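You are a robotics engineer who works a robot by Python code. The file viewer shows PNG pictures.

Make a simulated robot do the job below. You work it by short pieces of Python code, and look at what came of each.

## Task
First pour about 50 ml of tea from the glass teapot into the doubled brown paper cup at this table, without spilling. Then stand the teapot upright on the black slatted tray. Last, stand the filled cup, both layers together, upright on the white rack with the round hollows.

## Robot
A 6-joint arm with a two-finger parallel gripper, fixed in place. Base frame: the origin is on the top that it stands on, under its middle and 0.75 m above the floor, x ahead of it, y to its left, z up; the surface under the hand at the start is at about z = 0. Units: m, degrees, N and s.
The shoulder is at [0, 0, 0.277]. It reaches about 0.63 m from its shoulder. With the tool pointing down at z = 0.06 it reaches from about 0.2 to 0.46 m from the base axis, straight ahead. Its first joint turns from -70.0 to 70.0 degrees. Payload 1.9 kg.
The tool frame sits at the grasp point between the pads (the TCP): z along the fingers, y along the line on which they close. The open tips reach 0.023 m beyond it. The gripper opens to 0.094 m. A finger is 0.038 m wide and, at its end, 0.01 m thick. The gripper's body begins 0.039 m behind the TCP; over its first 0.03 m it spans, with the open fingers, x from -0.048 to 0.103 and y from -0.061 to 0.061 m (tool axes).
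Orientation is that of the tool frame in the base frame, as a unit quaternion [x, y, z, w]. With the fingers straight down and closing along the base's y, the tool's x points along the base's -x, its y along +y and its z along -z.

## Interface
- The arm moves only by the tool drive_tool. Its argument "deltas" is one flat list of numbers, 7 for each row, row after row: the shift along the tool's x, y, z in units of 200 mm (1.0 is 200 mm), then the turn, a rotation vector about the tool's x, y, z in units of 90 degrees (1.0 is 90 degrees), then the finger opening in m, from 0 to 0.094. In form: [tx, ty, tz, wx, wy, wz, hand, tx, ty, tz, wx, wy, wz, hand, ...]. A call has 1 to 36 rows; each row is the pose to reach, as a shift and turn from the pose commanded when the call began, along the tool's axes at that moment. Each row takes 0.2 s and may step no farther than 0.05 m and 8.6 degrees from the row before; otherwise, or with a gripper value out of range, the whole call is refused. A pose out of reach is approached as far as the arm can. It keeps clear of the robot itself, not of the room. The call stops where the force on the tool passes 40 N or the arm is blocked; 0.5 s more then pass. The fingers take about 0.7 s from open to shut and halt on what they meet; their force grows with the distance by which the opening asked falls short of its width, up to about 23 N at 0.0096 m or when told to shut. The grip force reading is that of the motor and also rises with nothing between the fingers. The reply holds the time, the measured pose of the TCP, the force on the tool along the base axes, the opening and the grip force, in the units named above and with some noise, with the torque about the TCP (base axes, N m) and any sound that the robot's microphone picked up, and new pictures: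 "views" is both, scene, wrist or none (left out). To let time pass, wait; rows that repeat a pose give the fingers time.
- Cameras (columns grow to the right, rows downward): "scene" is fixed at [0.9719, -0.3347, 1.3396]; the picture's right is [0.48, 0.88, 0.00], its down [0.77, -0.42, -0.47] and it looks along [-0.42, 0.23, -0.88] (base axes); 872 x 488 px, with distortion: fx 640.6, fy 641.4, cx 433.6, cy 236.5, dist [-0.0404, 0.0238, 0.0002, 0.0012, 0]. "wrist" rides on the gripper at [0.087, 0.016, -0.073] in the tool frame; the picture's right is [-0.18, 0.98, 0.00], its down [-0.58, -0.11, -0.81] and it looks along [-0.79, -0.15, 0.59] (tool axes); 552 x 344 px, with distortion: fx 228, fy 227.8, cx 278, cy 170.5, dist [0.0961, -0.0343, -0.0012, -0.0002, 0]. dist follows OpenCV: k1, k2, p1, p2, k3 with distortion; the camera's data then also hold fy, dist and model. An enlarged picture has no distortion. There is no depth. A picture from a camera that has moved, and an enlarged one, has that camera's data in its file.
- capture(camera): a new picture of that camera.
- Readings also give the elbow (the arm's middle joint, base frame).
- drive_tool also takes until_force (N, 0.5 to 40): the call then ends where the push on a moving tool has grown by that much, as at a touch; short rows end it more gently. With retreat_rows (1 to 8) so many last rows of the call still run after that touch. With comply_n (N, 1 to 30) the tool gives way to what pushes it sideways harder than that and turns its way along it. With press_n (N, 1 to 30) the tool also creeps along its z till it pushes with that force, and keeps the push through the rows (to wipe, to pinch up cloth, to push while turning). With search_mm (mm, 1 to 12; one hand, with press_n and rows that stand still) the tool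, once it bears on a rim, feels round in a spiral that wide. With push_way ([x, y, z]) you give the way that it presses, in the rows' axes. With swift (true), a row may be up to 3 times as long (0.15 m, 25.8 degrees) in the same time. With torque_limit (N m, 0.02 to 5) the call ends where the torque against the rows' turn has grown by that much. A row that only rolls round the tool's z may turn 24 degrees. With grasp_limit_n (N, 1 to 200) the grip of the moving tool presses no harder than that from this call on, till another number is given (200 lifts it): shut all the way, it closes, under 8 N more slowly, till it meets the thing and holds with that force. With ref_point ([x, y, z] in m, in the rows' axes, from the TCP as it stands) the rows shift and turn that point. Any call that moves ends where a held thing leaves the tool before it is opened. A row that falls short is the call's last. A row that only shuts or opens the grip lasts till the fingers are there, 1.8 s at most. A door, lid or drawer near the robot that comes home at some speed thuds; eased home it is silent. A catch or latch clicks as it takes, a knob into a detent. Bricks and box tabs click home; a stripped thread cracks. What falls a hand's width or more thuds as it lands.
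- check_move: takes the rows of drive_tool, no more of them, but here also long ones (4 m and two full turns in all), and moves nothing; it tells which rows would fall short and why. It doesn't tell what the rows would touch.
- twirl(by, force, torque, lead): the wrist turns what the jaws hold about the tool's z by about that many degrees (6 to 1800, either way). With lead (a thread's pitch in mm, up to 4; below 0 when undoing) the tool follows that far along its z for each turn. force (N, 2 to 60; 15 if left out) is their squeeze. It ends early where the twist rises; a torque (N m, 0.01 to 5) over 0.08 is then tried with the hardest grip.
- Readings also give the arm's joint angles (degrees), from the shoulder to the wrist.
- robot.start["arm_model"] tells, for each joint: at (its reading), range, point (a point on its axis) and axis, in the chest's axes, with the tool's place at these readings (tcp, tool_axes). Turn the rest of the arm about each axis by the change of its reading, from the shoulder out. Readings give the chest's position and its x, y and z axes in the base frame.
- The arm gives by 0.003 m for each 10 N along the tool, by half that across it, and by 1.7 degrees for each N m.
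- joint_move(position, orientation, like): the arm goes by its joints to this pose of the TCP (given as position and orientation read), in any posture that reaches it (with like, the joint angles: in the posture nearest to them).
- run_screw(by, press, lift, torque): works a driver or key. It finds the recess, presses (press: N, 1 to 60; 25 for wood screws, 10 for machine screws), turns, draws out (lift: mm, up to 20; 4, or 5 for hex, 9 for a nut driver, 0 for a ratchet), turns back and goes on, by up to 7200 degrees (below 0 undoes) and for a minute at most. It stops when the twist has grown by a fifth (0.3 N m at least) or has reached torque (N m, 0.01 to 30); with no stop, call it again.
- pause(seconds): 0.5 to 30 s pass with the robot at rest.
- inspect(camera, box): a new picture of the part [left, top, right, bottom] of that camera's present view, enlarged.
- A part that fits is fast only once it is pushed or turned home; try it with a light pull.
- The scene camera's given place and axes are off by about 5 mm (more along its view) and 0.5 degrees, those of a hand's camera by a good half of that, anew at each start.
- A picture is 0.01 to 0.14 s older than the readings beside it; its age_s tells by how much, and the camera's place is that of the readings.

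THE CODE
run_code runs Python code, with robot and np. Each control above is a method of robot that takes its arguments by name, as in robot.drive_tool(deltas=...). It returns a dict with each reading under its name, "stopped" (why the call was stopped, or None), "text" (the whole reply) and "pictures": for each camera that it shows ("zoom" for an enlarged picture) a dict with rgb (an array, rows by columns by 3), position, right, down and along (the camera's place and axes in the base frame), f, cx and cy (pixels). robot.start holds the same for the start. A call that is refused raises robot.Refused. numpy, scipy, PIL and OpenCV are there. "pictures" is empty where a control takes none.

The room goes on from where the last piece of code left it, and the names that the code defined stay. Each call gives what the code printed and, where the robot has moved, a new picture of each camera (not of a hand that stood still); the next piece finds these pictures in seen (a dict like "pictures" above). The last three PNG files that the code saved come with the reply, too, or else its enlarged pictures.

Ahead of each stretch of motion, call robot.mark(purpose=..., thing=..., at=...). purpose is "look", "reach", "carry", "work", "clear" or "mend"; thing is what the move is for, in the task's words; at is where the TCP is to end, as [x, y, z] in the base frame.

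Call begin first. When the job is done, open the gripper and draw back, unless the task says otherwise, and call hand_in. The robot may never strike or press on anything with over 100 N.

Request:
begin()

```text
The code runs in /workdir/runs/start0.
time_s: 0.0
position: [0.2657, 0.1909, 0.3408]
orientation: [0.0, 1.0, 0.002, -0.001]
force: [0.2, 0.0, 0.1]
moment: [-0.01, 0.06, 0.02]
width: 0.0941
gripper_force: 0.0
joint angles: [-35.8, 23.1, 0.0, 72.9, -31.3, 101.2, 4.5]
elbow: [0.1005, 0.0727, 0.5044]
chest position: [0.0009, 0.0009, 0.2777]
chest axes: [[1.0, 0.0, 0.0], [0.0, 1.0, 0.0], [0.0, 0.0, 1.0]]
at 0 s; pictures: scene, wrist
```

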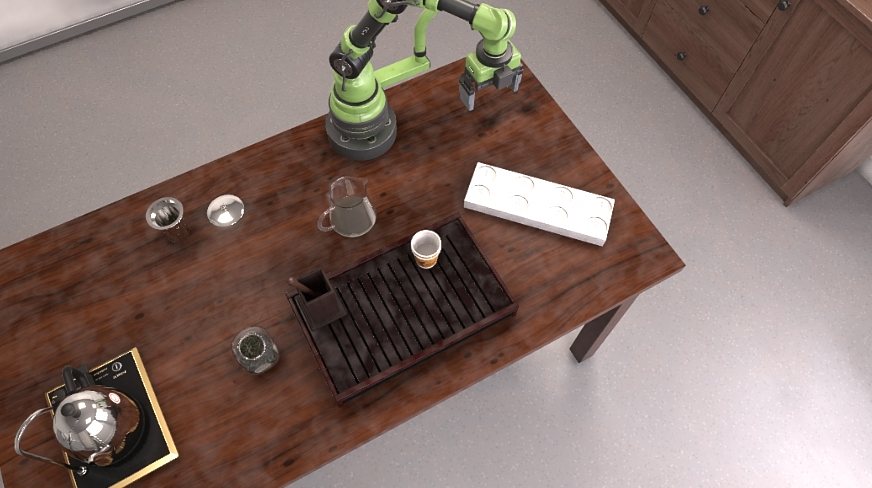

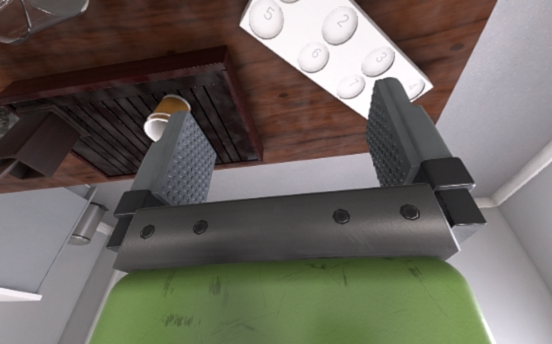

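```python
import json
print(robot.start.keys())
print(robot.start['arm_model'])
print(robot.start['text'])
from PIL import Image
def save(p,name): Image.fromarray(p['rgb']).save(name)
z1=robot.inspect(camera='scene',box=[300,160,400,250])
z2=robot.inspect(camera='scene',box=[385,210,475,290])
z3=robot.inspect(camera='scene',box=[450,145,630,260])
for i,z in enumerate([z1,z2,z3]):
    p=z['pictures']['zoom']; print({k:v for k,v in p.items() if k!='rgb'},p['rgb'].shape); save(p,f'z{i+1}.png')
for k,p in robot.start['pictures'].items(): print(k,{k:v for k,v in p.items() if k!='rgb'})
```

```text
dict_keys(['stopped', 'text', 'time_s', 'position', 'orientation', 'force', 'moment', 'width', 'gripper_force', 'joint angles', 'elbow', 'chest position', 'chest axes', 'pictures', 'arm_model'])
{'at': [-35.82, 23.05, 0.0, 72.95, -31.27, 101.15, 4.5], 'range': [[-68.0, 68.0], [-84.0, 118.0], [0.0, 0.0], [2.0, 147.0], [-164.0, 164.0], [-164.0, 164.0], [-172.0, 172.0]], 'point': [[0.0, 0.0, -0.107], [0.0, 0.0, 0.0], [0.0245, 0.0177, 0.0711], [0.0999, 0.0721, 0.2275], [0.1542, 0.1113, 0.245], [0.2652, 0.1914, 0.2306], [0.2652, 0.1915, 0.1706]], 'axis': [[0.0, 0.0, -1.0], [-0.5853, 0.8108, 0.0], [0.0, 0.0, 0.0], [-0.5853, 0.8108, 0.0], [0.8064, 0.5821, -0.1045], [-0.0679, 0.8638, -0.4993], [0.0, 0.001, -1.0]], 'slides': [False, False, False, False, False, False, False], 'tcp': [0.2652, 0.1916, 0.0636], 'tool_axes': [[-1.0, 0.0001, 0.0], [0.0001, 1.0, 0.001], [0.0, 0.001, -1.0]]}
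time_s: 0.0
position: [0.2657, 0.1909, 0.3408]
orientation: [0.0, 1.0, 0.002, -0.001]
force: [0.2, 0.0, 0.1]
moment: [-0.01, 0.06, 0.02]
width: 0.0941
gripper_force: 0.0
joint angles: [-35.8, 23.1, 0.0, 72.9, -31.3, 101.2, 4.5]
elbow: [0.1005, 0.0727, 0.5044]
chest position: [0.0009, 0.0009, 0.2777]
chest axes: [[1.0, 0.0, 0.0], [0.0, 1.0, 0.0], [0.0, 0.0, 1.0]]
{'position': array([ 0.9719, -0.3347,  1.3396]), 'right': array([0.4761, 0.8794, 0.    ]), 'down': array([ 0.7749, -0.4195, -0.4728]), 'along': array([-0.4158,  0.2251, -0.8811]), 'f': 3464.4, 'cx': 889.2, 'cy': 414.2, 'age_s': 0.108} (487, 872, 3)
{'position': array([ 0.9719, -0.3347,  1.3396]), 'right': array([0.4761, 0.8794, 0.    ]), 'down': array([ 0.7749, -0.4195, -0.4728]), 'along': array([-0.4158,  0.2251, -0.8811]), 'f': 3903.0, 'cx': 458.0, 'cy': 161.3, 'age_s': 0.108} (487, 872, 3)
{'position': array([ 0.9719, -0.3347,  1.3396]), 'right': array([0.4761, 0.8794, 0.    ]), 'down': array([ 0.7749, -0.4195, -0.4728]), 'along': array([-0.4158,  0.2251, -0.8811]), 'f': 2708.7, 'cx': -15.2, 'cy': 387.7, 'age_s': 0.108} (487, 872, 3)
scene {'position': array([ 0.9719, -0.3347,  1.3396]), 'right': array([0.4761, 0.8794, 0.    ]), 'down': array([ 0.7749, -0.4195, -0.4728]), 'along': array([-0.4158,  0.2251, -0.8811]), 'f': 640.6, 'cx': 433.6, 'cy': 236.5, 'fy': 641.4, 'dist': array([-0.0404,  0.0238,  0.0002,  0.0012,  0.    ]), 'model': 'radial', 'age_s': 0.108}
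wrist {'position': array([0.1764, 0.2069, 0.4138]), 'right': array([0.1846, 0.9828, 0.0025]), 'down': array([ 0.58  , -0.1111,  0.807 ]), 'along': array([ 0.7934, -0.1475, -0.5905]), 'f': 228.0, 'cx': 278.0, 'cy': 170.5, 'fy': 227.8, 'dist': array([ 0.0961, -0.0343, -0.0012, -0.0002,  0.    ]), 'model': 'radial', 'age_s': 0.026}
at 0 s; pictures: z1.png, z2.png, z3.png
```

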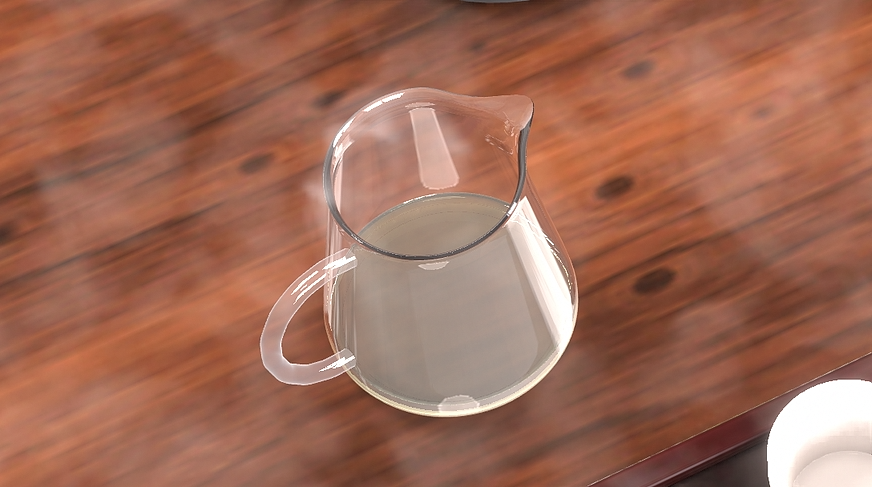

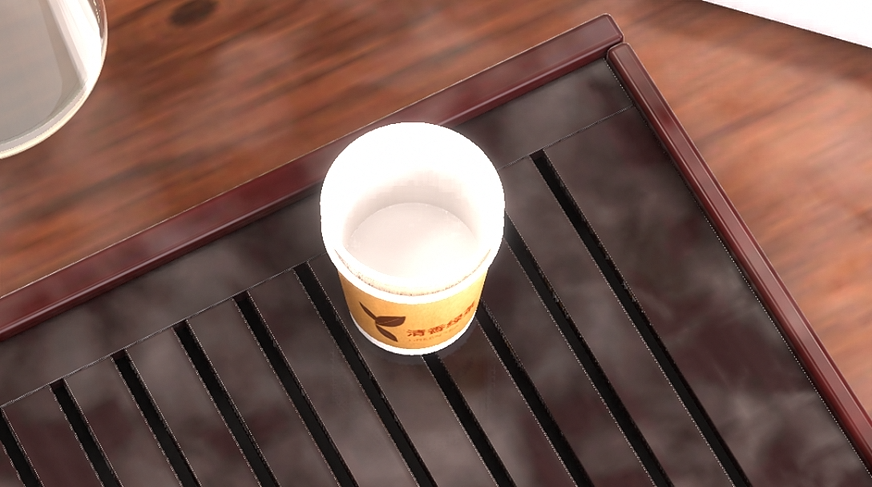

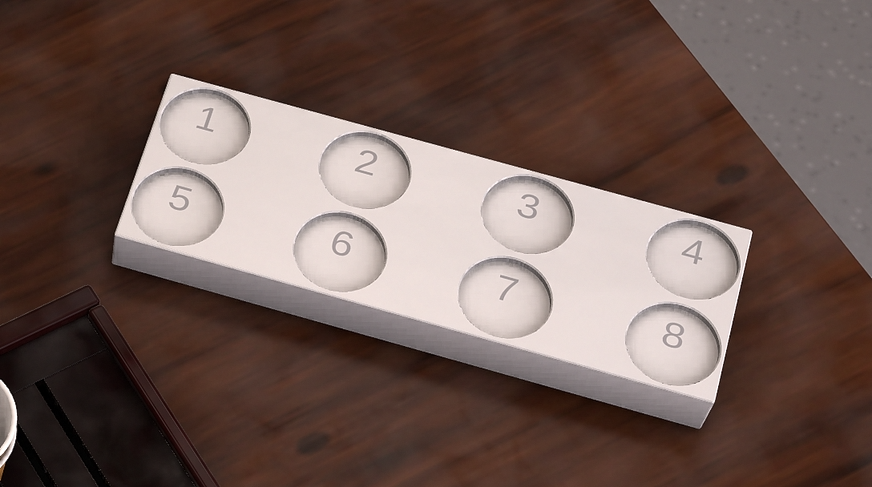

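```python
Z={'z1':z1['pictures']['zoom'],'z2':z2['pictures']['zoom'],'z3':z3['pictures']['zoom']}
def zoom(cam,box,name):
    p=robot.inspect(camera=cam,box=box)['pictures']['zoom']; Z[name]=p; save(p,name+'.png'); print(name,{k:(np.round(v,4).tolist() if k!='model' else v) for k,v in p.items() if k!='rgb'},p['rgb'].shape); return p
zoom('wrist',[0,0,140,88],'w1')
zoom('wrist',[120,80,220,150],'w2')
zoom('scene',[270,195,530,410],'z4');
```

```text
w1 {'position': [0.1764, 0.2069, 0.4138], 'right': [0.1846, 0.9828, 0.0025], 'down': [0.58, -0.1111, 0.807], 'along': [0.7934, -0.1475, -0.5905], 'f': 939.1, 'cx': 1082.3, 'cy': 663.3, 'age_s': 0.026} (347, 552, 3)
w2 {'position': [0.1764, 0.2069, 0.4138], 'right': [0.1846, 0.9828, 0.0025], 'down': [0.58, -0.1111, 0.807], 'along': [0.7934, -0.1475, -0.5905], 'f': 1143.6, 'cx': 800.5, 'cy': 445.1, 'age_s': 0.026} (347, 552, 3)
z4 {'position': [0.9719, -0.3347, 1.3396], 'right': [0.4761, 0.8794, 0.0], 'down': [0.7749, -0.4195, -0.4728], 'along': [-0.4158, 0.2251, -0.8811], 'f': 1446.5, 'cx': 512.8, 'cy': 93.8, 'age_s': 0.108} (487, 872, 3)
at 0 s; pictures: w1.png, w2.png, z4.png
```

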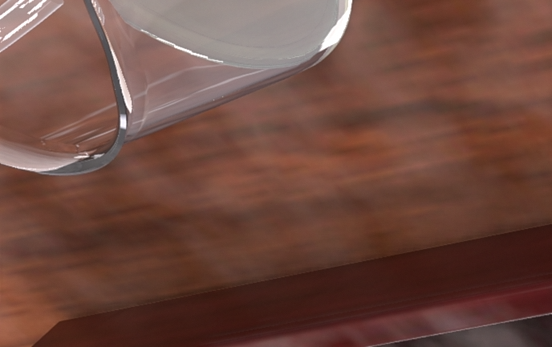

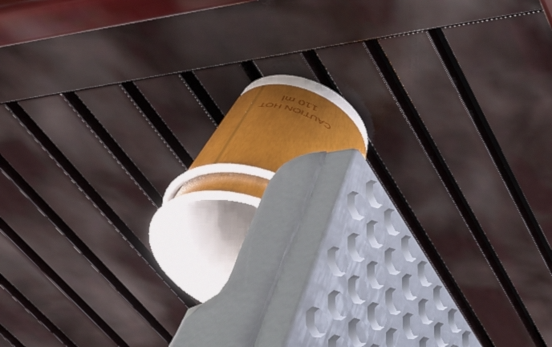

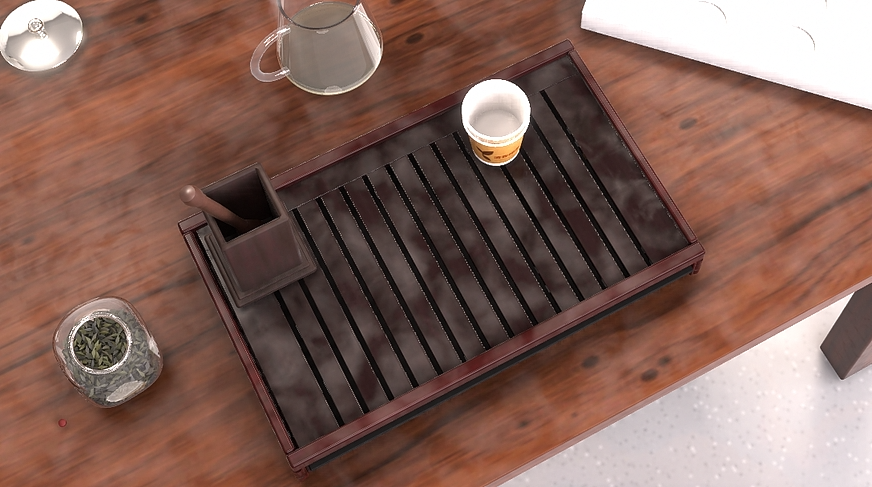

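```python
import cv2
from scipy.spatial.transform import Rotation as R
from scipy.optimize import least_squares
def camR(p):
    M=np.array([p['right'],p['down'],p['along']],float)
    U,_,V=np.linalg.svd(M); return U@V
def K(p): return np.array([[p['f'],0,p['cx']],[0,p.get('fy',p['f']),p['cy']],[0,0,1.]])
def ray(p,u,v):
    d=np.array(p.get('dist',np.zeros(5)),float)
    n=cv2.undistortPointsIter(np.array([[[u,v]]],float),K(p),d,None,None,(3,100,1e-9))[0,0]
    r=camR(p).T@np.array([n[0],n[1],1.]); return np.array(p['position'],float),r/np.linalg.norm(r)
def proj(p,X):
    X=np.atleast_2d(np.array(X,float)); c=(X-p['position'])@camR(p).T
    uv,_=cv2.projectPoints(c,np.zeros(3),np.zeros(3),K(p),np.array(p.get('dist',np.zeros(5)),float)); return uv[:,0]
def onz(p,u,v,z):
    o,d=ray(p,u,v); return o+d*(z-o[2])/d[2]
def tri(*obs):
    A=np.zeros((3,3));b=np.zeros(3);rs=[]
    for p,u,v in obs:
        o,d=ray(p,u,v);M=np.eye(3)-np.outer(d,d);A+=M;b+=M@o;rs.append((M,o))
    X=np.linalg.solve(A,b); return X,[round(float(np.linalg.norm(M@(X-o))),4) for M,o in rs]
np.set_printoptions(precision=4,suppress=True,linewidth=160)
S0=robot.start['pictures']['scene'];W0=robot.start['pictures']['wrist']
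zoom('wrist',[230,0,440,125],'w3')
zoom('wrist',[140,35,290,175],'w4')
zoom('wrist',[0,70,170,190],'w5');
```

```text
w3 {'position': [0.1764, 0.2069, 0.4138], 'right': [0.1846, 0.9828, 0.0025], 'down': [0.58, -0.1111, 0.807], 'along': [0.7934, -0.1475, -0.5905], 'f': 619.0, 'cx': 129.1, 'cy': 454.1, 'age_s': 0.026} (347, 552, 3)
w4 {'position': [0.1764, 0.2069, 0.4138], 'right': [0.1846, 0.9828, 0.0025], 'down': [0.58, -0.1111, 0.807], 'along': [0.7934, -0.1475, -0.5905], 'f': 580.6, 'cx': 431.3, 'cy': 335.0, 'age_s': 0.026} (347, 552, 3)
w5 {'position': [0.1764, 0.2069, 0.4138], 'right': [0.1846, 0.9828, 0.0025], 'down': [0.58, -0.1111, 0.807], 'along': [0.7934, -0.1475, -0.5905], 'f': 679.2, 'cx': 799.0, 'cy': 289.4, 'age_s': 0.026} (347, 552, 3)
at 0 s; pictures: w3.png, w4.png, w5.png
```

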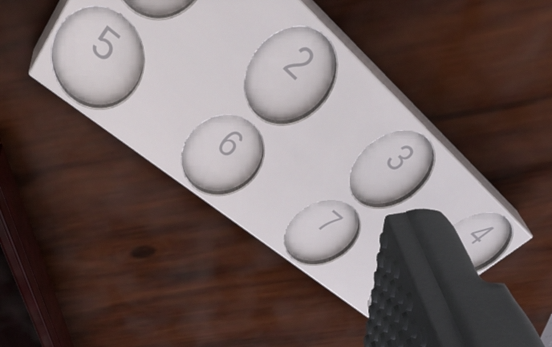

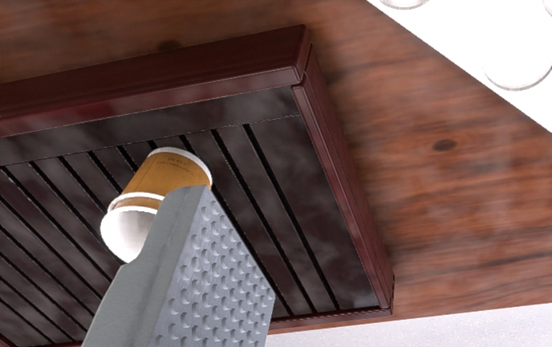

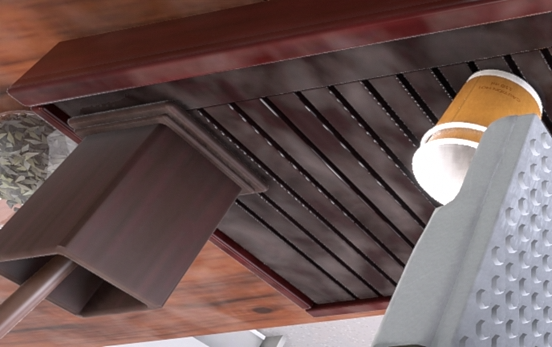

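```python
M={'knot':[('w4',444,145),('z3',313,442)],
'rack c5':[('z3',115,235),('w3',29,73)],
'rack c4':[('z3',752,231),('w3',532,237)],
'd5':[('z3',180,198),('w3',106,43)],'d2':[('z3',366,163),('w3',299,64)],'d6':[('z3',342,244),('w3',230,143)],'d3':[('z3',528,207),('w3',400,157)],'d4':[('z3',692,252),('w3',481,235)],
'slot1':[('z2',537,153),('w2',433,29)],
'slot5':[('z2',300,266),('w2',186,73)],
'slot4?':[('z2',300,266),('w2',247,62)],
'trayin':[('z2',606,58),('w4',292,87)],
}
for k,v in M.items(): print(k,*tri(*[(Z[n],u,w) for n,u,w in v]))
for n,uv in {'jug bottom front':(452,416),'jug right':(578,300),'jug left':(323,305)}.items():
    for z in (0,0.015): print(n,z,onz(Z['z1'],*uv,z))
for z in (0.08,0.1,0.12):
    print(z,[onz(Z['z1'],*uv,z) for uv in [(425,172),(324,175),(425,259),(531,99)]])
```

```text
knot [0.4618 0.157  0.0066] [0.0081, 0.0081]
rack c5 [0.3118 0.1167 0.0379] [0.0094, 0.0094]
rack c4 [0.4763 0.4273 0.0434] [0.0045, 0.0045]
d5 [0.3062 0.162  0.0364] [0.0091, 0.0091]
d2 [0.3358 0.2649 0.041 ] [0.0075, 0.0075]
d6 [0.374  0.2257 0.0374] [0.0076, 0.0076]
d3 [0.4024 0.3292 0.0395] [0.0061, 0.0061]
d4 [0.4703 0.393  0.0399] [0.0058, 0.0058]
slot1 [0.3827 0.0282 0.056 ] [0.0092, 0.0092]
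slot5 [ 0.3835 -0.0711  0.0539] [0.0102, 0.0102]
slot4? [ 0.3848 -0.0618  0.0432] [0.0196, 0.0196]
trayin [0.3609 0.0711 0.0591] [0.0101, 0.0101]
jug bottom front 0 [ 0.2492 -0.1616  0.    ]
jug bottom front 0.015 [ 0.2573 -0.1635  0.015 ]
jug right 0 [ 0.2227 -0.0872  0.    ]
jug right 0.015 [ 0.2311 -0.0899  0.015 ]
jug left 0 [ 0.1708 -0.1884 -0.    ]
jug left 0.015 [ 0.1798 -0.19    0.015 ]
0.08 [array([ 0.1792, -0.1318,  0.08  ]), array([ 0.1599, -0.1705,  0.08  ]), array([ 0.2186, -0.1501,  0.08  ]), array([ 0.1671, -0.0757,  0.08  ])]
0.1 [array([ 0.1917, -0.135 ,  0.1   ]), array([ 0.1728, -0.1731,  0.1   ]), array([ 0.2306, -0.153 ,  0.1   ]), array([ 0.1799, -0.0798,  0.1   ])]
0.12 [array([ 0.2043, -0.1383,  0.12  ]), array([ 0.1857, -0.1757,  0.12  ]), array([ 0.2425, -0.1559,  0.12  ]), array([ 0.1926, -0.0839,  0.12  ])]
at 0 s; pictures: none, as the robot has not moved
```

```python
from PIL import ImageDraw
def overlay(p,name,pts=(),lines=(),scale=1):
    im=Image.fromarray(p['rgb']); im=im.resize((im.width*scale,im.height*scale),Image.LANCZOS); d=ImageDraw.Draw(im)
    for X in pts:
        u,v=(proj(p,X)[0]+.5)*scale-.5; d.line([u-4,v,u+4,v],fill=(255,0,0)); d.line([u,v-4,u,v+4],fill=(255,0,0))
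    for L in lines:
        uv=(proj(p,L)+.5)*scale-.5; d.line([tuple(x) for x in uv],fill=(0,255,255))
    im.save(name)
def circ(c,r,n=72,Rm=np.eye(3)):
    a=np.linspace(0,2*np.pi,n); return np.array(c)+np.c_[r*np.cos(a),r*np.sin(a),0*a]@Rm.T
p=zoom('scene',[315,85,410,170],'base'); overlay(p,'base.png',[[0,0,0]],[circ([0,0,0],.09)])
p=zoom('scene',[445,40,535,120],'grip'); T=np.array(robot.start['position'])
overlay(p,'grip.png',[T,T+[0,.047,-.023],T+[0,-.047,-.023]])
```

```text
base {'position': [0.9719, -0.3347, 1.3396], 'right': [0.4761, 0.8794, 0.0], 'down': [0.7749, -0.4195, -0.4728], 'along': [-0.4158, 0.2251, -0.8811], 'f': 3652.5, 'cx': 842.9, 'cy': 866.3, 'age_s': 0.108} (487, 872, 3)
grip {'position': [0.9719, -0.3347, 1.3396], 'right': [0.4761, 0.8794, 0.0], 'down': [0.7749, -0.4195, -0.4728], 'along': [-0.4158, 0.2251, -0.8811], 'f': 3874.4, 'cx': 93.8, 'cy': 1191.8, 'age_s': 0.108} (487, 872, 3)
at 0 s; pictures: base.png, grip.png
```

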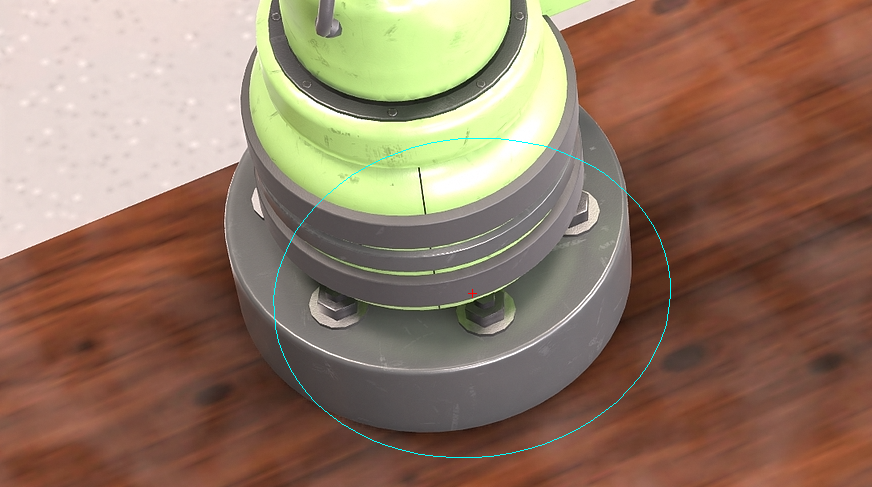

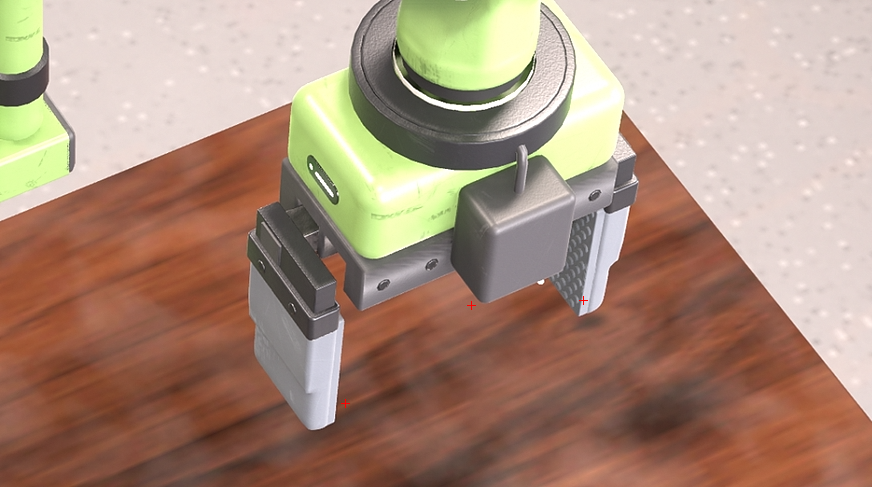

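```python
def tiles(cam,x0,y0,x1,y1,w,h):
    out=[]
    nx=int(np.ceil((x1-x0)/w*1.1)); ny=int(np.ceil((y1-y0)/h*1.1))
    for y in np.linspace(y0,y1-h,ny):
        for x in np.linspace(x0,x1-w,nx):
            out.append(robot.inspect(camera=cam,box=[int(x),int(y),int(x+w),int(y+h)])['pictures']['zoom'])
    return out
def ortho(ps,z,xr,yr,res=0.0005):
    xs=np.arange(xr[0],xr[1],res); ys=np.arange(yr[0],yr[1],res)
    X,Y=np.meshgrid(xs,ys,indexing='ij'); P=np.stack([X,Y,X*0+z],-1)
    acc=np.zeros(X.shape+(3,)); ws=np.zeros(X.shape)
    for p in ps:
        c=(P-p['position'])@camR(p).T
        u=p['f']*c[...,0]/c[...,2]+p['cx']; v=p['f']*c[...,1]/c[...,2]+p['cy']
        H,W=p['rgb'].shape[:2]
        w=np.clip(np.minimum(np.minimum(u,W-1-u),np.minimum(v,H-1-v)),0,None)*(c[...,2]>0)
        im=cv2.remap(p['rgb'],u.astype(np.float32),v.astype(np.float32),cv2.INTER_LINEAR)
        acc+=im*w[...,None]; ws+=w
    return (acc/np.maximum(ws,1e-9)[...,None]).astype(np.uint8),ws>0
import time; t=time.time()
ST0=tiles('scene',180,130,680,420,218,122); WT0=tiles('wrist',0,0,552,200,184,115)
print(len(ST0),len(WT0),time.time()-t)
xr=(0.08,0.68);yr=(-0.42,0.5)
a,ma=ortho(ST0,0,xr,yr,0.001); b,mb=ortho(WT0,0,xr,yr,0.001)
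Image.fromarray(a).save('oa.png'); Image.fromarray(b).save('ob.png')
print(z1['text']); print({k:v for k,v in z1.items() if k not in('pictures','text')})
print(robot.start['force'],robot.start['position'],robot.start['orientation'])
```

```text
9 8 15.11996340751648
5.41 times; it has an f, cx and cy of its own
{'stopped': None, '5.41 times; it has an f, cx and cy of its own': ''}
[0.2, 0.0, 0.1] [0.2657, 0.1909, 0.3408] [0.0, 1.0, 0.002, -0.001]
at 0 s; pictures: oa.png, ob.png
```

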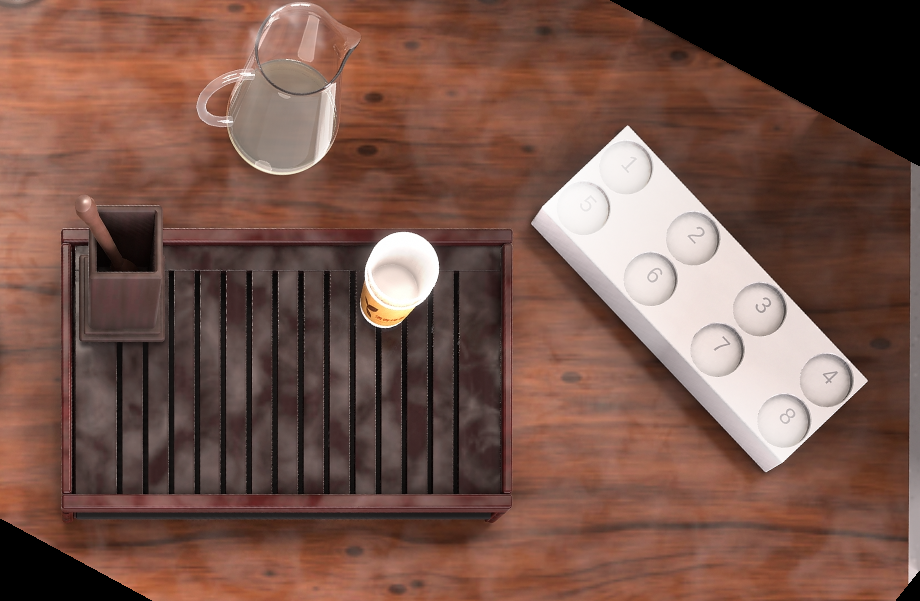

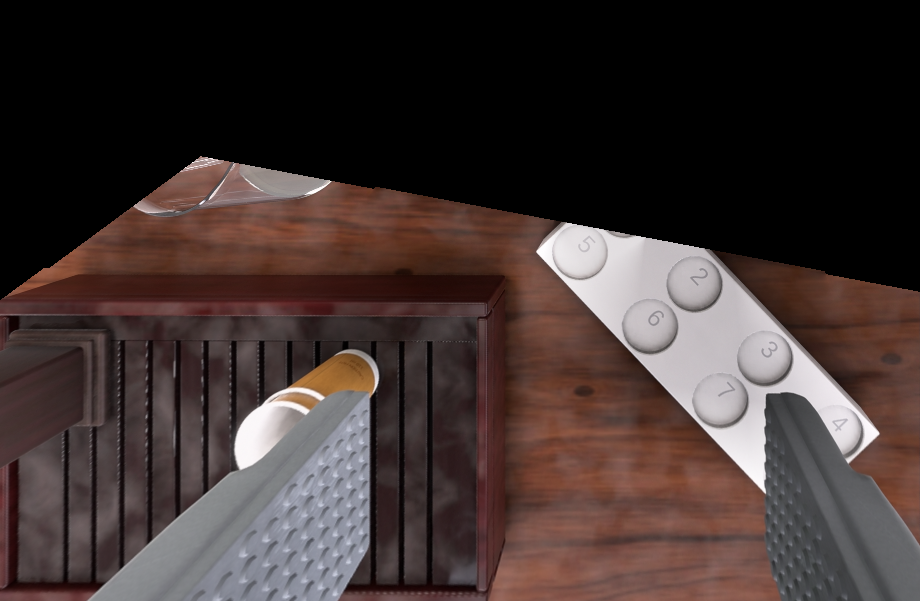

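```python
from scipy.ndimage import map_coordinates, gaussian_filter
def snap(p,uv,nrm,rng=5,sig=1.0,sign=0):
    im=gaussian_filter(p['rgb'].astype(float),(sig,sig,0)); out=[];st=[]
    s=np.arange(-rng,rng+.01,.25)
    for q,n in zip(uv,nrm):
        pts=q+s[:,None]*n
        prof=np.stack([map_coordinates(im[...,c],[pts[:,1],pts[:,0]],order=1,mode='nearest') for c in range(3)],-1)
        g=np.gradient(prof,axis=0); g=np.linalg.norm(g,axis=1) if sign==0 else sign*g.sum(1)
        g=gaussian_filter(g,2); i=np.argmax(g); out.append(pts[i]); st.append(g[i])
    return np.array(out),np.array(st)
def normals(uv):
    t=np.gradient(uv,axis=0); t/=np.linalg.norm(t,axis=1)[:,None]; return np.c_[t[:,1],-t[:,0]]
def crop(p,box,name,s=4,pts=(),gamma=1.0):
    rgb=(255*(p['rgb']/255.)**gamma).astype(np.uint8)
    im=Image.fromarray(rgb).crop(box); im=im.resize((im.width*s,im.height*s),Image.BICUBIC); d=ImageDraw.Draw(im)
    for u,v in pts:
        u=(u-box[0]+.5)*s-.5; v=(v-box[1]+.5)*s-.5; d.ellipse([u-2,v-2,u+2,v+2],fill=(0,255,255))
    im.save(name)
bb=np.array([(262,352),(280,376),(300,395),(350,420),(390,429),(430,432),(465,429),(500,420),(530,406),(560,388),(590,360),(610,335),(625,305)],float)
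bb,_=snap(Z['base'],bb,normals(bb),7)
crop(Z['base'],(200,100,660,450),'c1.png',2,bb)
crop(Z['grip'],(230,280,380,445),'c2.png',5); crop(Z['grip'],(510,190,660,335),'c3.png',5)
```

```text
at 0 s; pictures: c1.png, c2.png, c3.png
```

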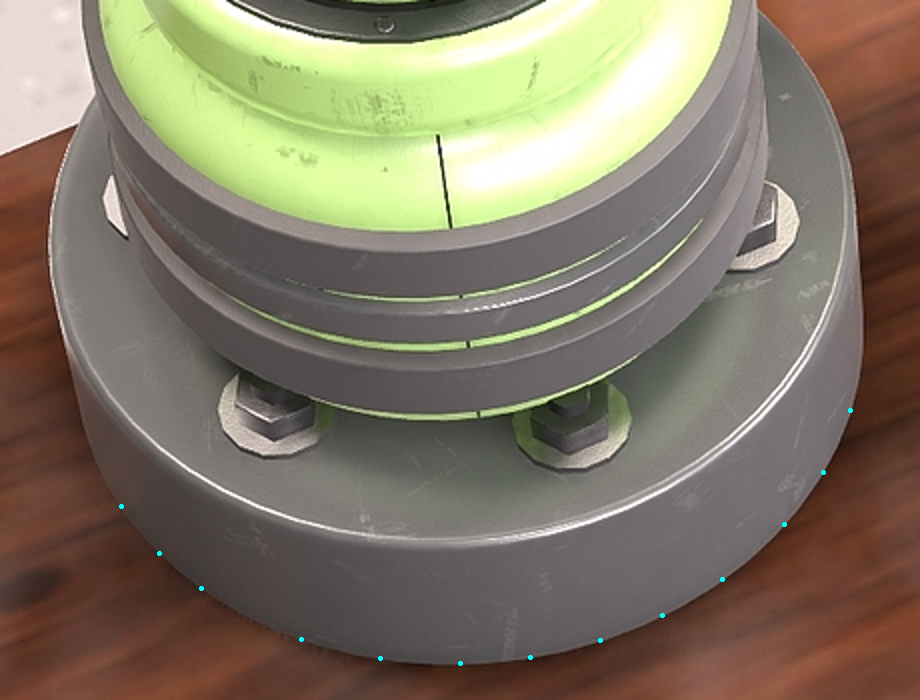

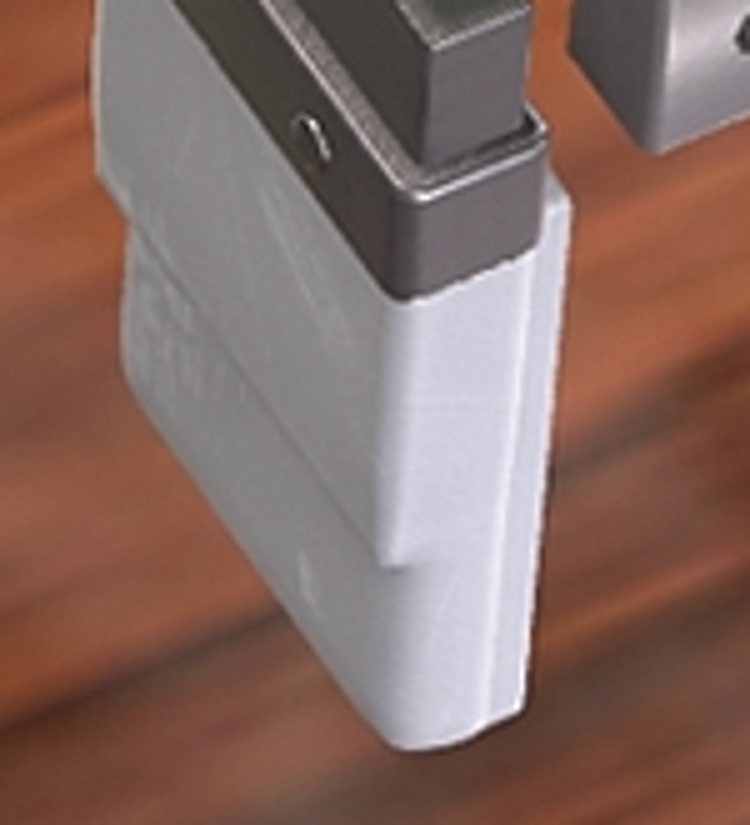

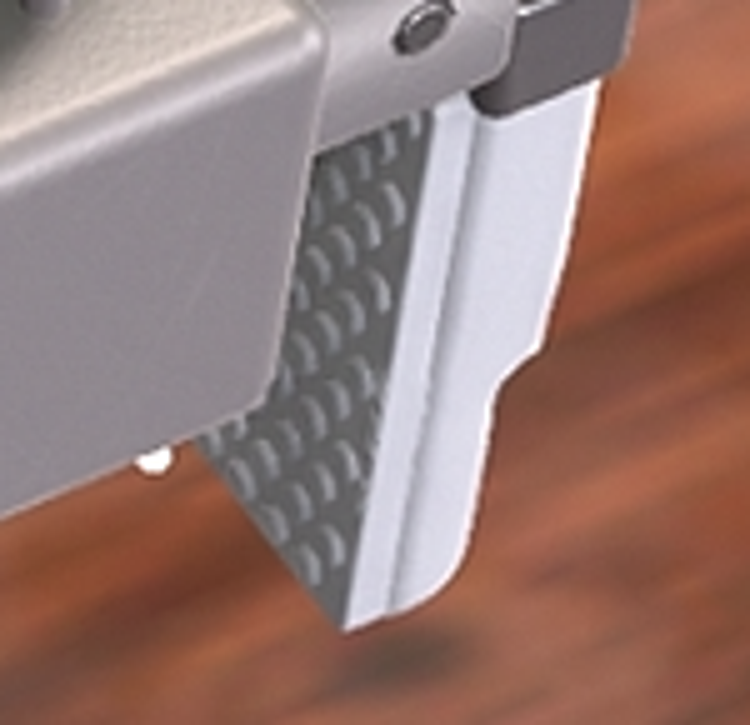

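```python
def pose(r): return np.array(r['position'],float),R.from_quat(r['orientation']).as_matrix()
P0,R0=pose(robot.start)
tips=np.array([[sx*.019,sy*.047,z] for sx in(1,-1) for sy in (-1,1) for z in (.023,-.023)])
p=zoom('wrist',[110,100,250,215],'fl'); overlay(p,'c1.png',P0+tips@R0.T,scale=2)
p=zoom('wrist',[340,65,480,200],'fr'); overlay(p,'c2.png',P0+tips@R0.T,scale=2)
```

```text
fl {'position': [0.1764, 0.2069, 0.4138], 'right': [0.1846, 0.9828, 0.0025], 'down': [0.58, -0.1111, 0.807], 'along': [0.7934, -0.1475, -0.5905], 'f': 692.2, 'cx': 563.0, 'cy': 211.8, 'age_s': 0.026} (347, 552, 3)
fr {'position': [0.1764, 0.2069, 0.4138], 'right': [0.1846, 0.9828, 0.0025], 'down': [0.58, -0.1111, 0.807], 'along': [0.7934, -0.1475, -0.5905], 'f': 597.5, 'cx': -55.1, 'cy': 269.6, 'age_s': 0.026} (347, 552, 3)
at 0 s; pictures: c1.png, fr.png, c2.png
```

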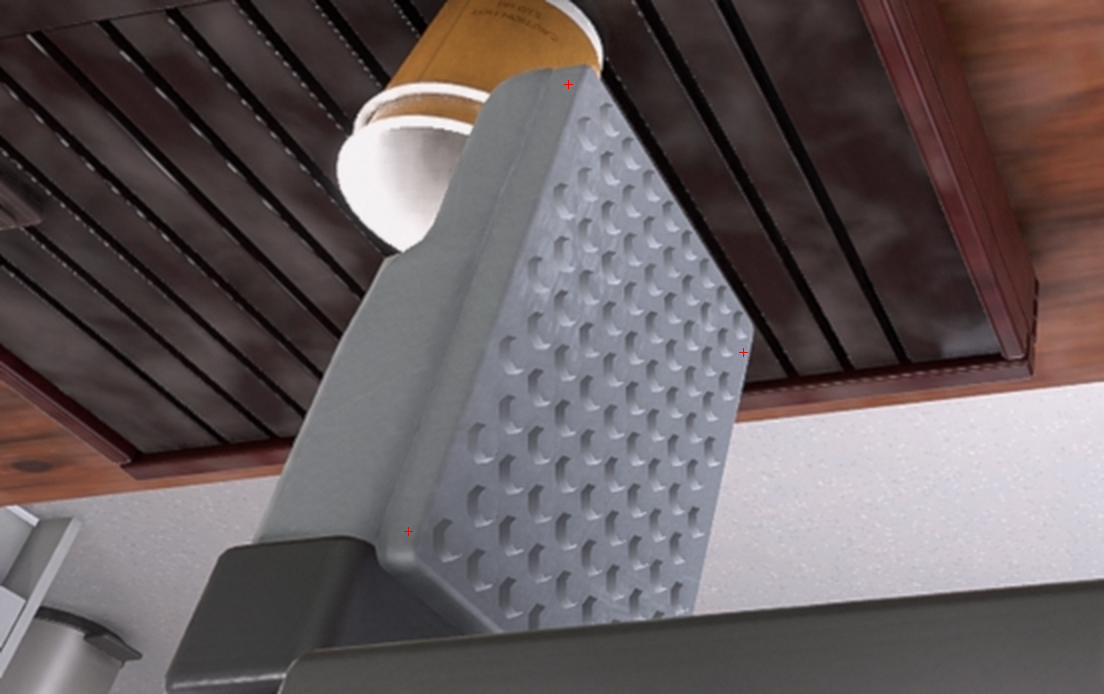

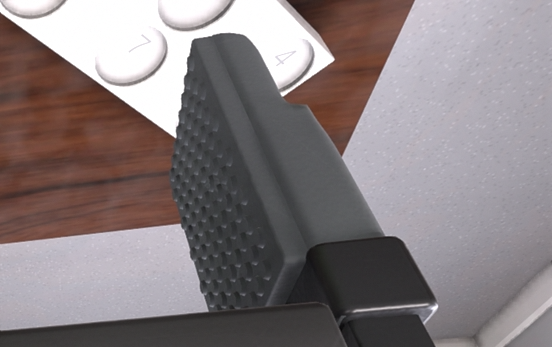

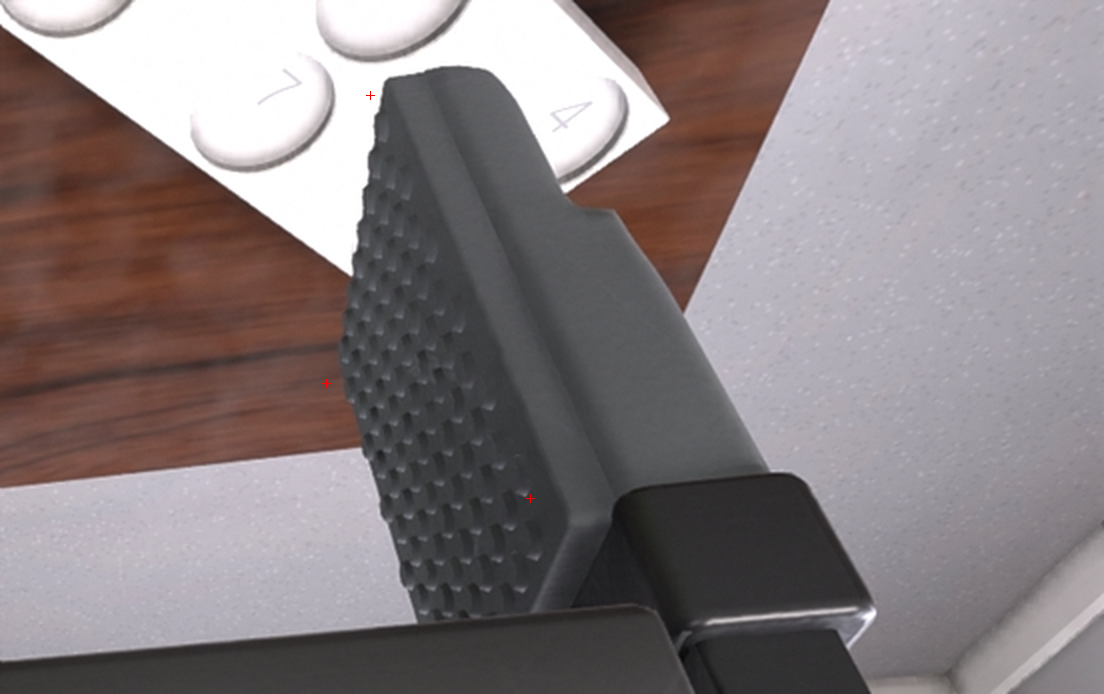

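```python
def hp(im):
    g=np.log(im.astype(np.float32).mean(-1)+10); return gaussian_filter(g,1.5)-gaussian_filter(g,12)
def match(psA,psB,z,x,y,half=0.02,srch=0.025,res=0.0005,off=(0,0)):
    a,ma=ortho(psA,z,(x-half,x+half),(y-half,y+half),res)
    x2,y2=x+off[0],y+off[1]
    b,mb=ortho(psB,z,(x2-half-srch,x2+half+srch),(y2-half-srch,y2+half+srch),res)
    r=cv2.matchTemplate(hp(b),hp(a),cv2.TM_CCOEFF_NORMED); i,j=np.unravel_index(np.argmax(r),r.shape)
    return np.array([x,y,z]),np.array([x2-srch+i*res,y2-srch+j*res,z]),float(r.max())
cands=[(0,.458,.150),(0,.426,.460),(0,.56,.17),(0,.60,.25),(0,.29,.0),(0,.27,-.04),(0,.36,.42)]
for n,uv in {'5':(180,198),'2':(366,163),'6':(342,244),'3':(528,207),'7':(508,288),'4':(692,252)}.items():
    X=onz(Z['z3'],*uv,.038); cands.append((.038,X[0],X[1]))
MM=[]
for z,x,y in cands:
    A,B,s=match(ST0,WT0,z,x,y,half=0.02 if z==0 else 0.013,srch=0.012,off=(.012,.012)); print(A,B-A,round(s,2)); MM.append((A,B,s))
```

```text
[0.458 0.15  0.   ] [0.0135 0.0125 0.    ] 0.85
[0.426 0.46  0.   ] [0.015  0.0105 0.    ] 0.97
[0.56 0.17 0.  ] [0.0125 0.013  0.    ] 0.87
[0.6  0.25 0.  ] [0.0125 0.0125 0.    ] 0.97
[0.29 0.   0.  ] [0.017 0.014 0.   ] 0.72
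[ 0.27 -0.04  0.  ] [0.0165 0.008  0.    ] 0.51
[0.36 0.42 0.  ] [0.0195 0.008  0.    ] 0.28
[0.3031 0.1532 0.038 ] [0.0015 0.0035 0.    ] 0.36
[0.3333 0.2584 0.038 ] [0.0065 0.0135 0.    ] 0.73
[0.3727 0.2177 0.038 ] [0.0055 0.0145 0.    ] 0.81
[0.402  0.3232 0.038 ] [0.0045 0.012  0.    ] 0.72
[0.4409 0.2837 0.038 ] [0.004  0.0125 0.    ] 0.56
[0.4705 0.3874 0.038 ] [0.     0.0215 0.    ] 0.33
at 0 s; pictures: none, as the robot has not moved
```

```python
RCW=R0.T@camR(W0).T   # camera axes in tool frame
TCW=R0.T@(W0['position']-P0)
def iswrist(p): return np.linalg.norm(np.array(p['position'])-S0['position'])>0.2
def fix(p,c=None):
    c=CAL if c is None else c
    q=dict(p); M=camR(p)
    if iswrist(p):
        Rt=M.T@RCW.T; D=R.from_rotvec(Rt@c[9:12]).as_matrix(); q['position']=p['position']+Rt@c[6:9]
    else:
        D=R.from_rotvec(c[3:6]).as_matrix(); q['position']=p['position']+c[0:3]
    q['right'],q['down'],q['along']=M@D.T; return q
def ob(p,u,v): return (p,np.array([u,v],float))
def obX(p,X): return (p,proj(p,X)[0])
PTS=[]  # (name, zfix, [obs])
for i in (0,1,2,3): PTS.append((f't{i}',0.0,[obX(S0,MM[i][0]),obX(W0,MM[i][1])]))
for i in (8,9,10,11): PTS.append((f'dig{i}','dig',[obX(S0,MM[i][0]),obX(W0,MM[i][1])]))
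for k,g in (('rack c5','rack'),('rack c4','rack'),('d5','dig'),('slot1','tray'),('slot5','tray'),('trayin',None)):
    PTS.append((k,g,[ob(Z[n],u,w) for n,u,w in M[k]]))
TIP=[(Z['fl'],(293.3,32.3),P0,R0,(1,-1),.094),(Z['fl'],(376.8,162.8),P0,R0,(-1,-1),.094),(Z['fr'],(193.3,39.3),P0,R0,(1,1),.094),(Z['fr'],(171.5,179.8),P0,R0,(-1,1),.094),
     (Z['grip'],(334.4,421.6),P0,R0,(-1,-1),.094),(Z['grip'],(578.4,316),P0,R0,(-1,1),.094)]
def rres(p,uv,X):
    o,d=ray(p,*uv); v=X-o; e=v-d*(d@v); return e
def BA(verbose=True):
    groups=['dig','rack','tray']
    X0=np.array([tri(*[(p,*uv) for p,uv in o])[0] for _,_,o in PTS])
    x0=np.r_[np.zeros(12),.019,0,.023,.09,.036,.04,.055,X0.ravel()]
    def f(x,parts=False):
        c=x[:12]; r={}
        r['prior']=np.r_[c[0:3]/.006,c[3:6]/.009,c[6:9]/.003,c[9:12]/.005,(x[12]-.019)/.0007,(x[13]-.0003)/.0005,(x[14]-.023)/.0006]
        pb=fix(Z['base'],c); r['base']=np.array([(np.linalg.norm(onz(pb,*uv,0.0005)[:2])-x[15])/.0005 for uv in bb])
        r['tips']=np.concatenate([rres(fix(p,c),uv,P+Rm@np.array([s[0]*x[12],s[1]*(w/2+x[13]),x[14]]))/(.0003 if iswrist(p) else .0006) for p,uv,P,Rm,s,w in TIP])
        X=x[19:].reshape(-1,3)
        for (n,g,o),Xi in zip(PTS,X):
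            e=[rres(fix(p,c),uv,Xi)/.0007 for p,uv in o]
            if g is not None: e.append([(Xi[2]-(x[16+groups.index(g)] if isinstance(g,str) else g))/.0002])
            r[n]=np.concatenate(e)
        return r if parts else np.concatenate(list(r.values()))
    s=least_squares(f,x0,x_scale=.001,loss='soft_l1',f_scale=2)
    if verbose:
        print('scene t',s.x[:3],'rot',np.degrees(s.x[3:6]),'wrist t',s.x[6:9],'rot',np.degrees(s.x[9:12])); print('par',s.x[12:19])
        print({k:round(float(np.abs(v).max()),1) for k,v in f(s.x,True).items()})
        print('sd',np.sqrt(np.diag(np.linalg.inv(s.jac.T@s.jac)))[:19])
    return s.x
xs=BA(); CAL=xs[:12]
```

```text
scene t [-0.0029  0.0034 -0.0013] rot [ 0.2726 -0.6376 -0.118 ] wrist t [ 0.0001 -0.001  -0.0033] rot [0.269  0.1222 0.0433]
par [0.0186 0.0008 0.0231 0.0887 0.0287 0.0321 0.0535]
{'prior': 1.2, 'base': 0.2, 'tips': 0.6, 't0': 0.1, 't1': 0.3, 't2': 0.2, 't3': 0.1, 'dig8': 0.1, 'dig9': 0.1, 'dig10': 0.2, 'dig11': 0.5, 'rack c5': 0.2, 'rack c4': 0.2, 'd5': 0.4, 'slot1': 0.3, 'slot5': 0.1, 'trayin': 1.0}
sd [0.0032 0.0039 0.0033 0.0025 0.0022 0.0022 0.0007 0.0005 0.0008 0.0021 0.0024 0.0026 0.0002 0.0003 0.0006 0.0005 0.0007 0.0009 0.0009]
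at 0 s; pictures: none, as the robot has not moved
```

```python
def zavg(cam,box,name,n=3):
    ps=[robot.inspect(camera=cam,box=box)['pictures']['zoom'] for _ in range(n)]
    p=dict(ps[0]); p['rgb']=np.mean([q['rgb'] for q in ps],0).round().astype(np.uint8)
    for k in ('position','right','down','along'): p[k]=np.mean([q[k] for q in ps],0)
    Z[name]=p; return p
p=zavg('scene',[312,172,382,242],'jug'); print(p['f'],p['cx'],p['cy'])
crop(p,(200,0,680,487),'c1.png',2)
crop(p,(215,220,385,440),'c2.png',5)
crop(p,(290,10,600,270),'c3.png',4)
```

```text
4457.9 1039.7 449.0
at 0 s; pictures: c1.png, c2.png, c3.png
```

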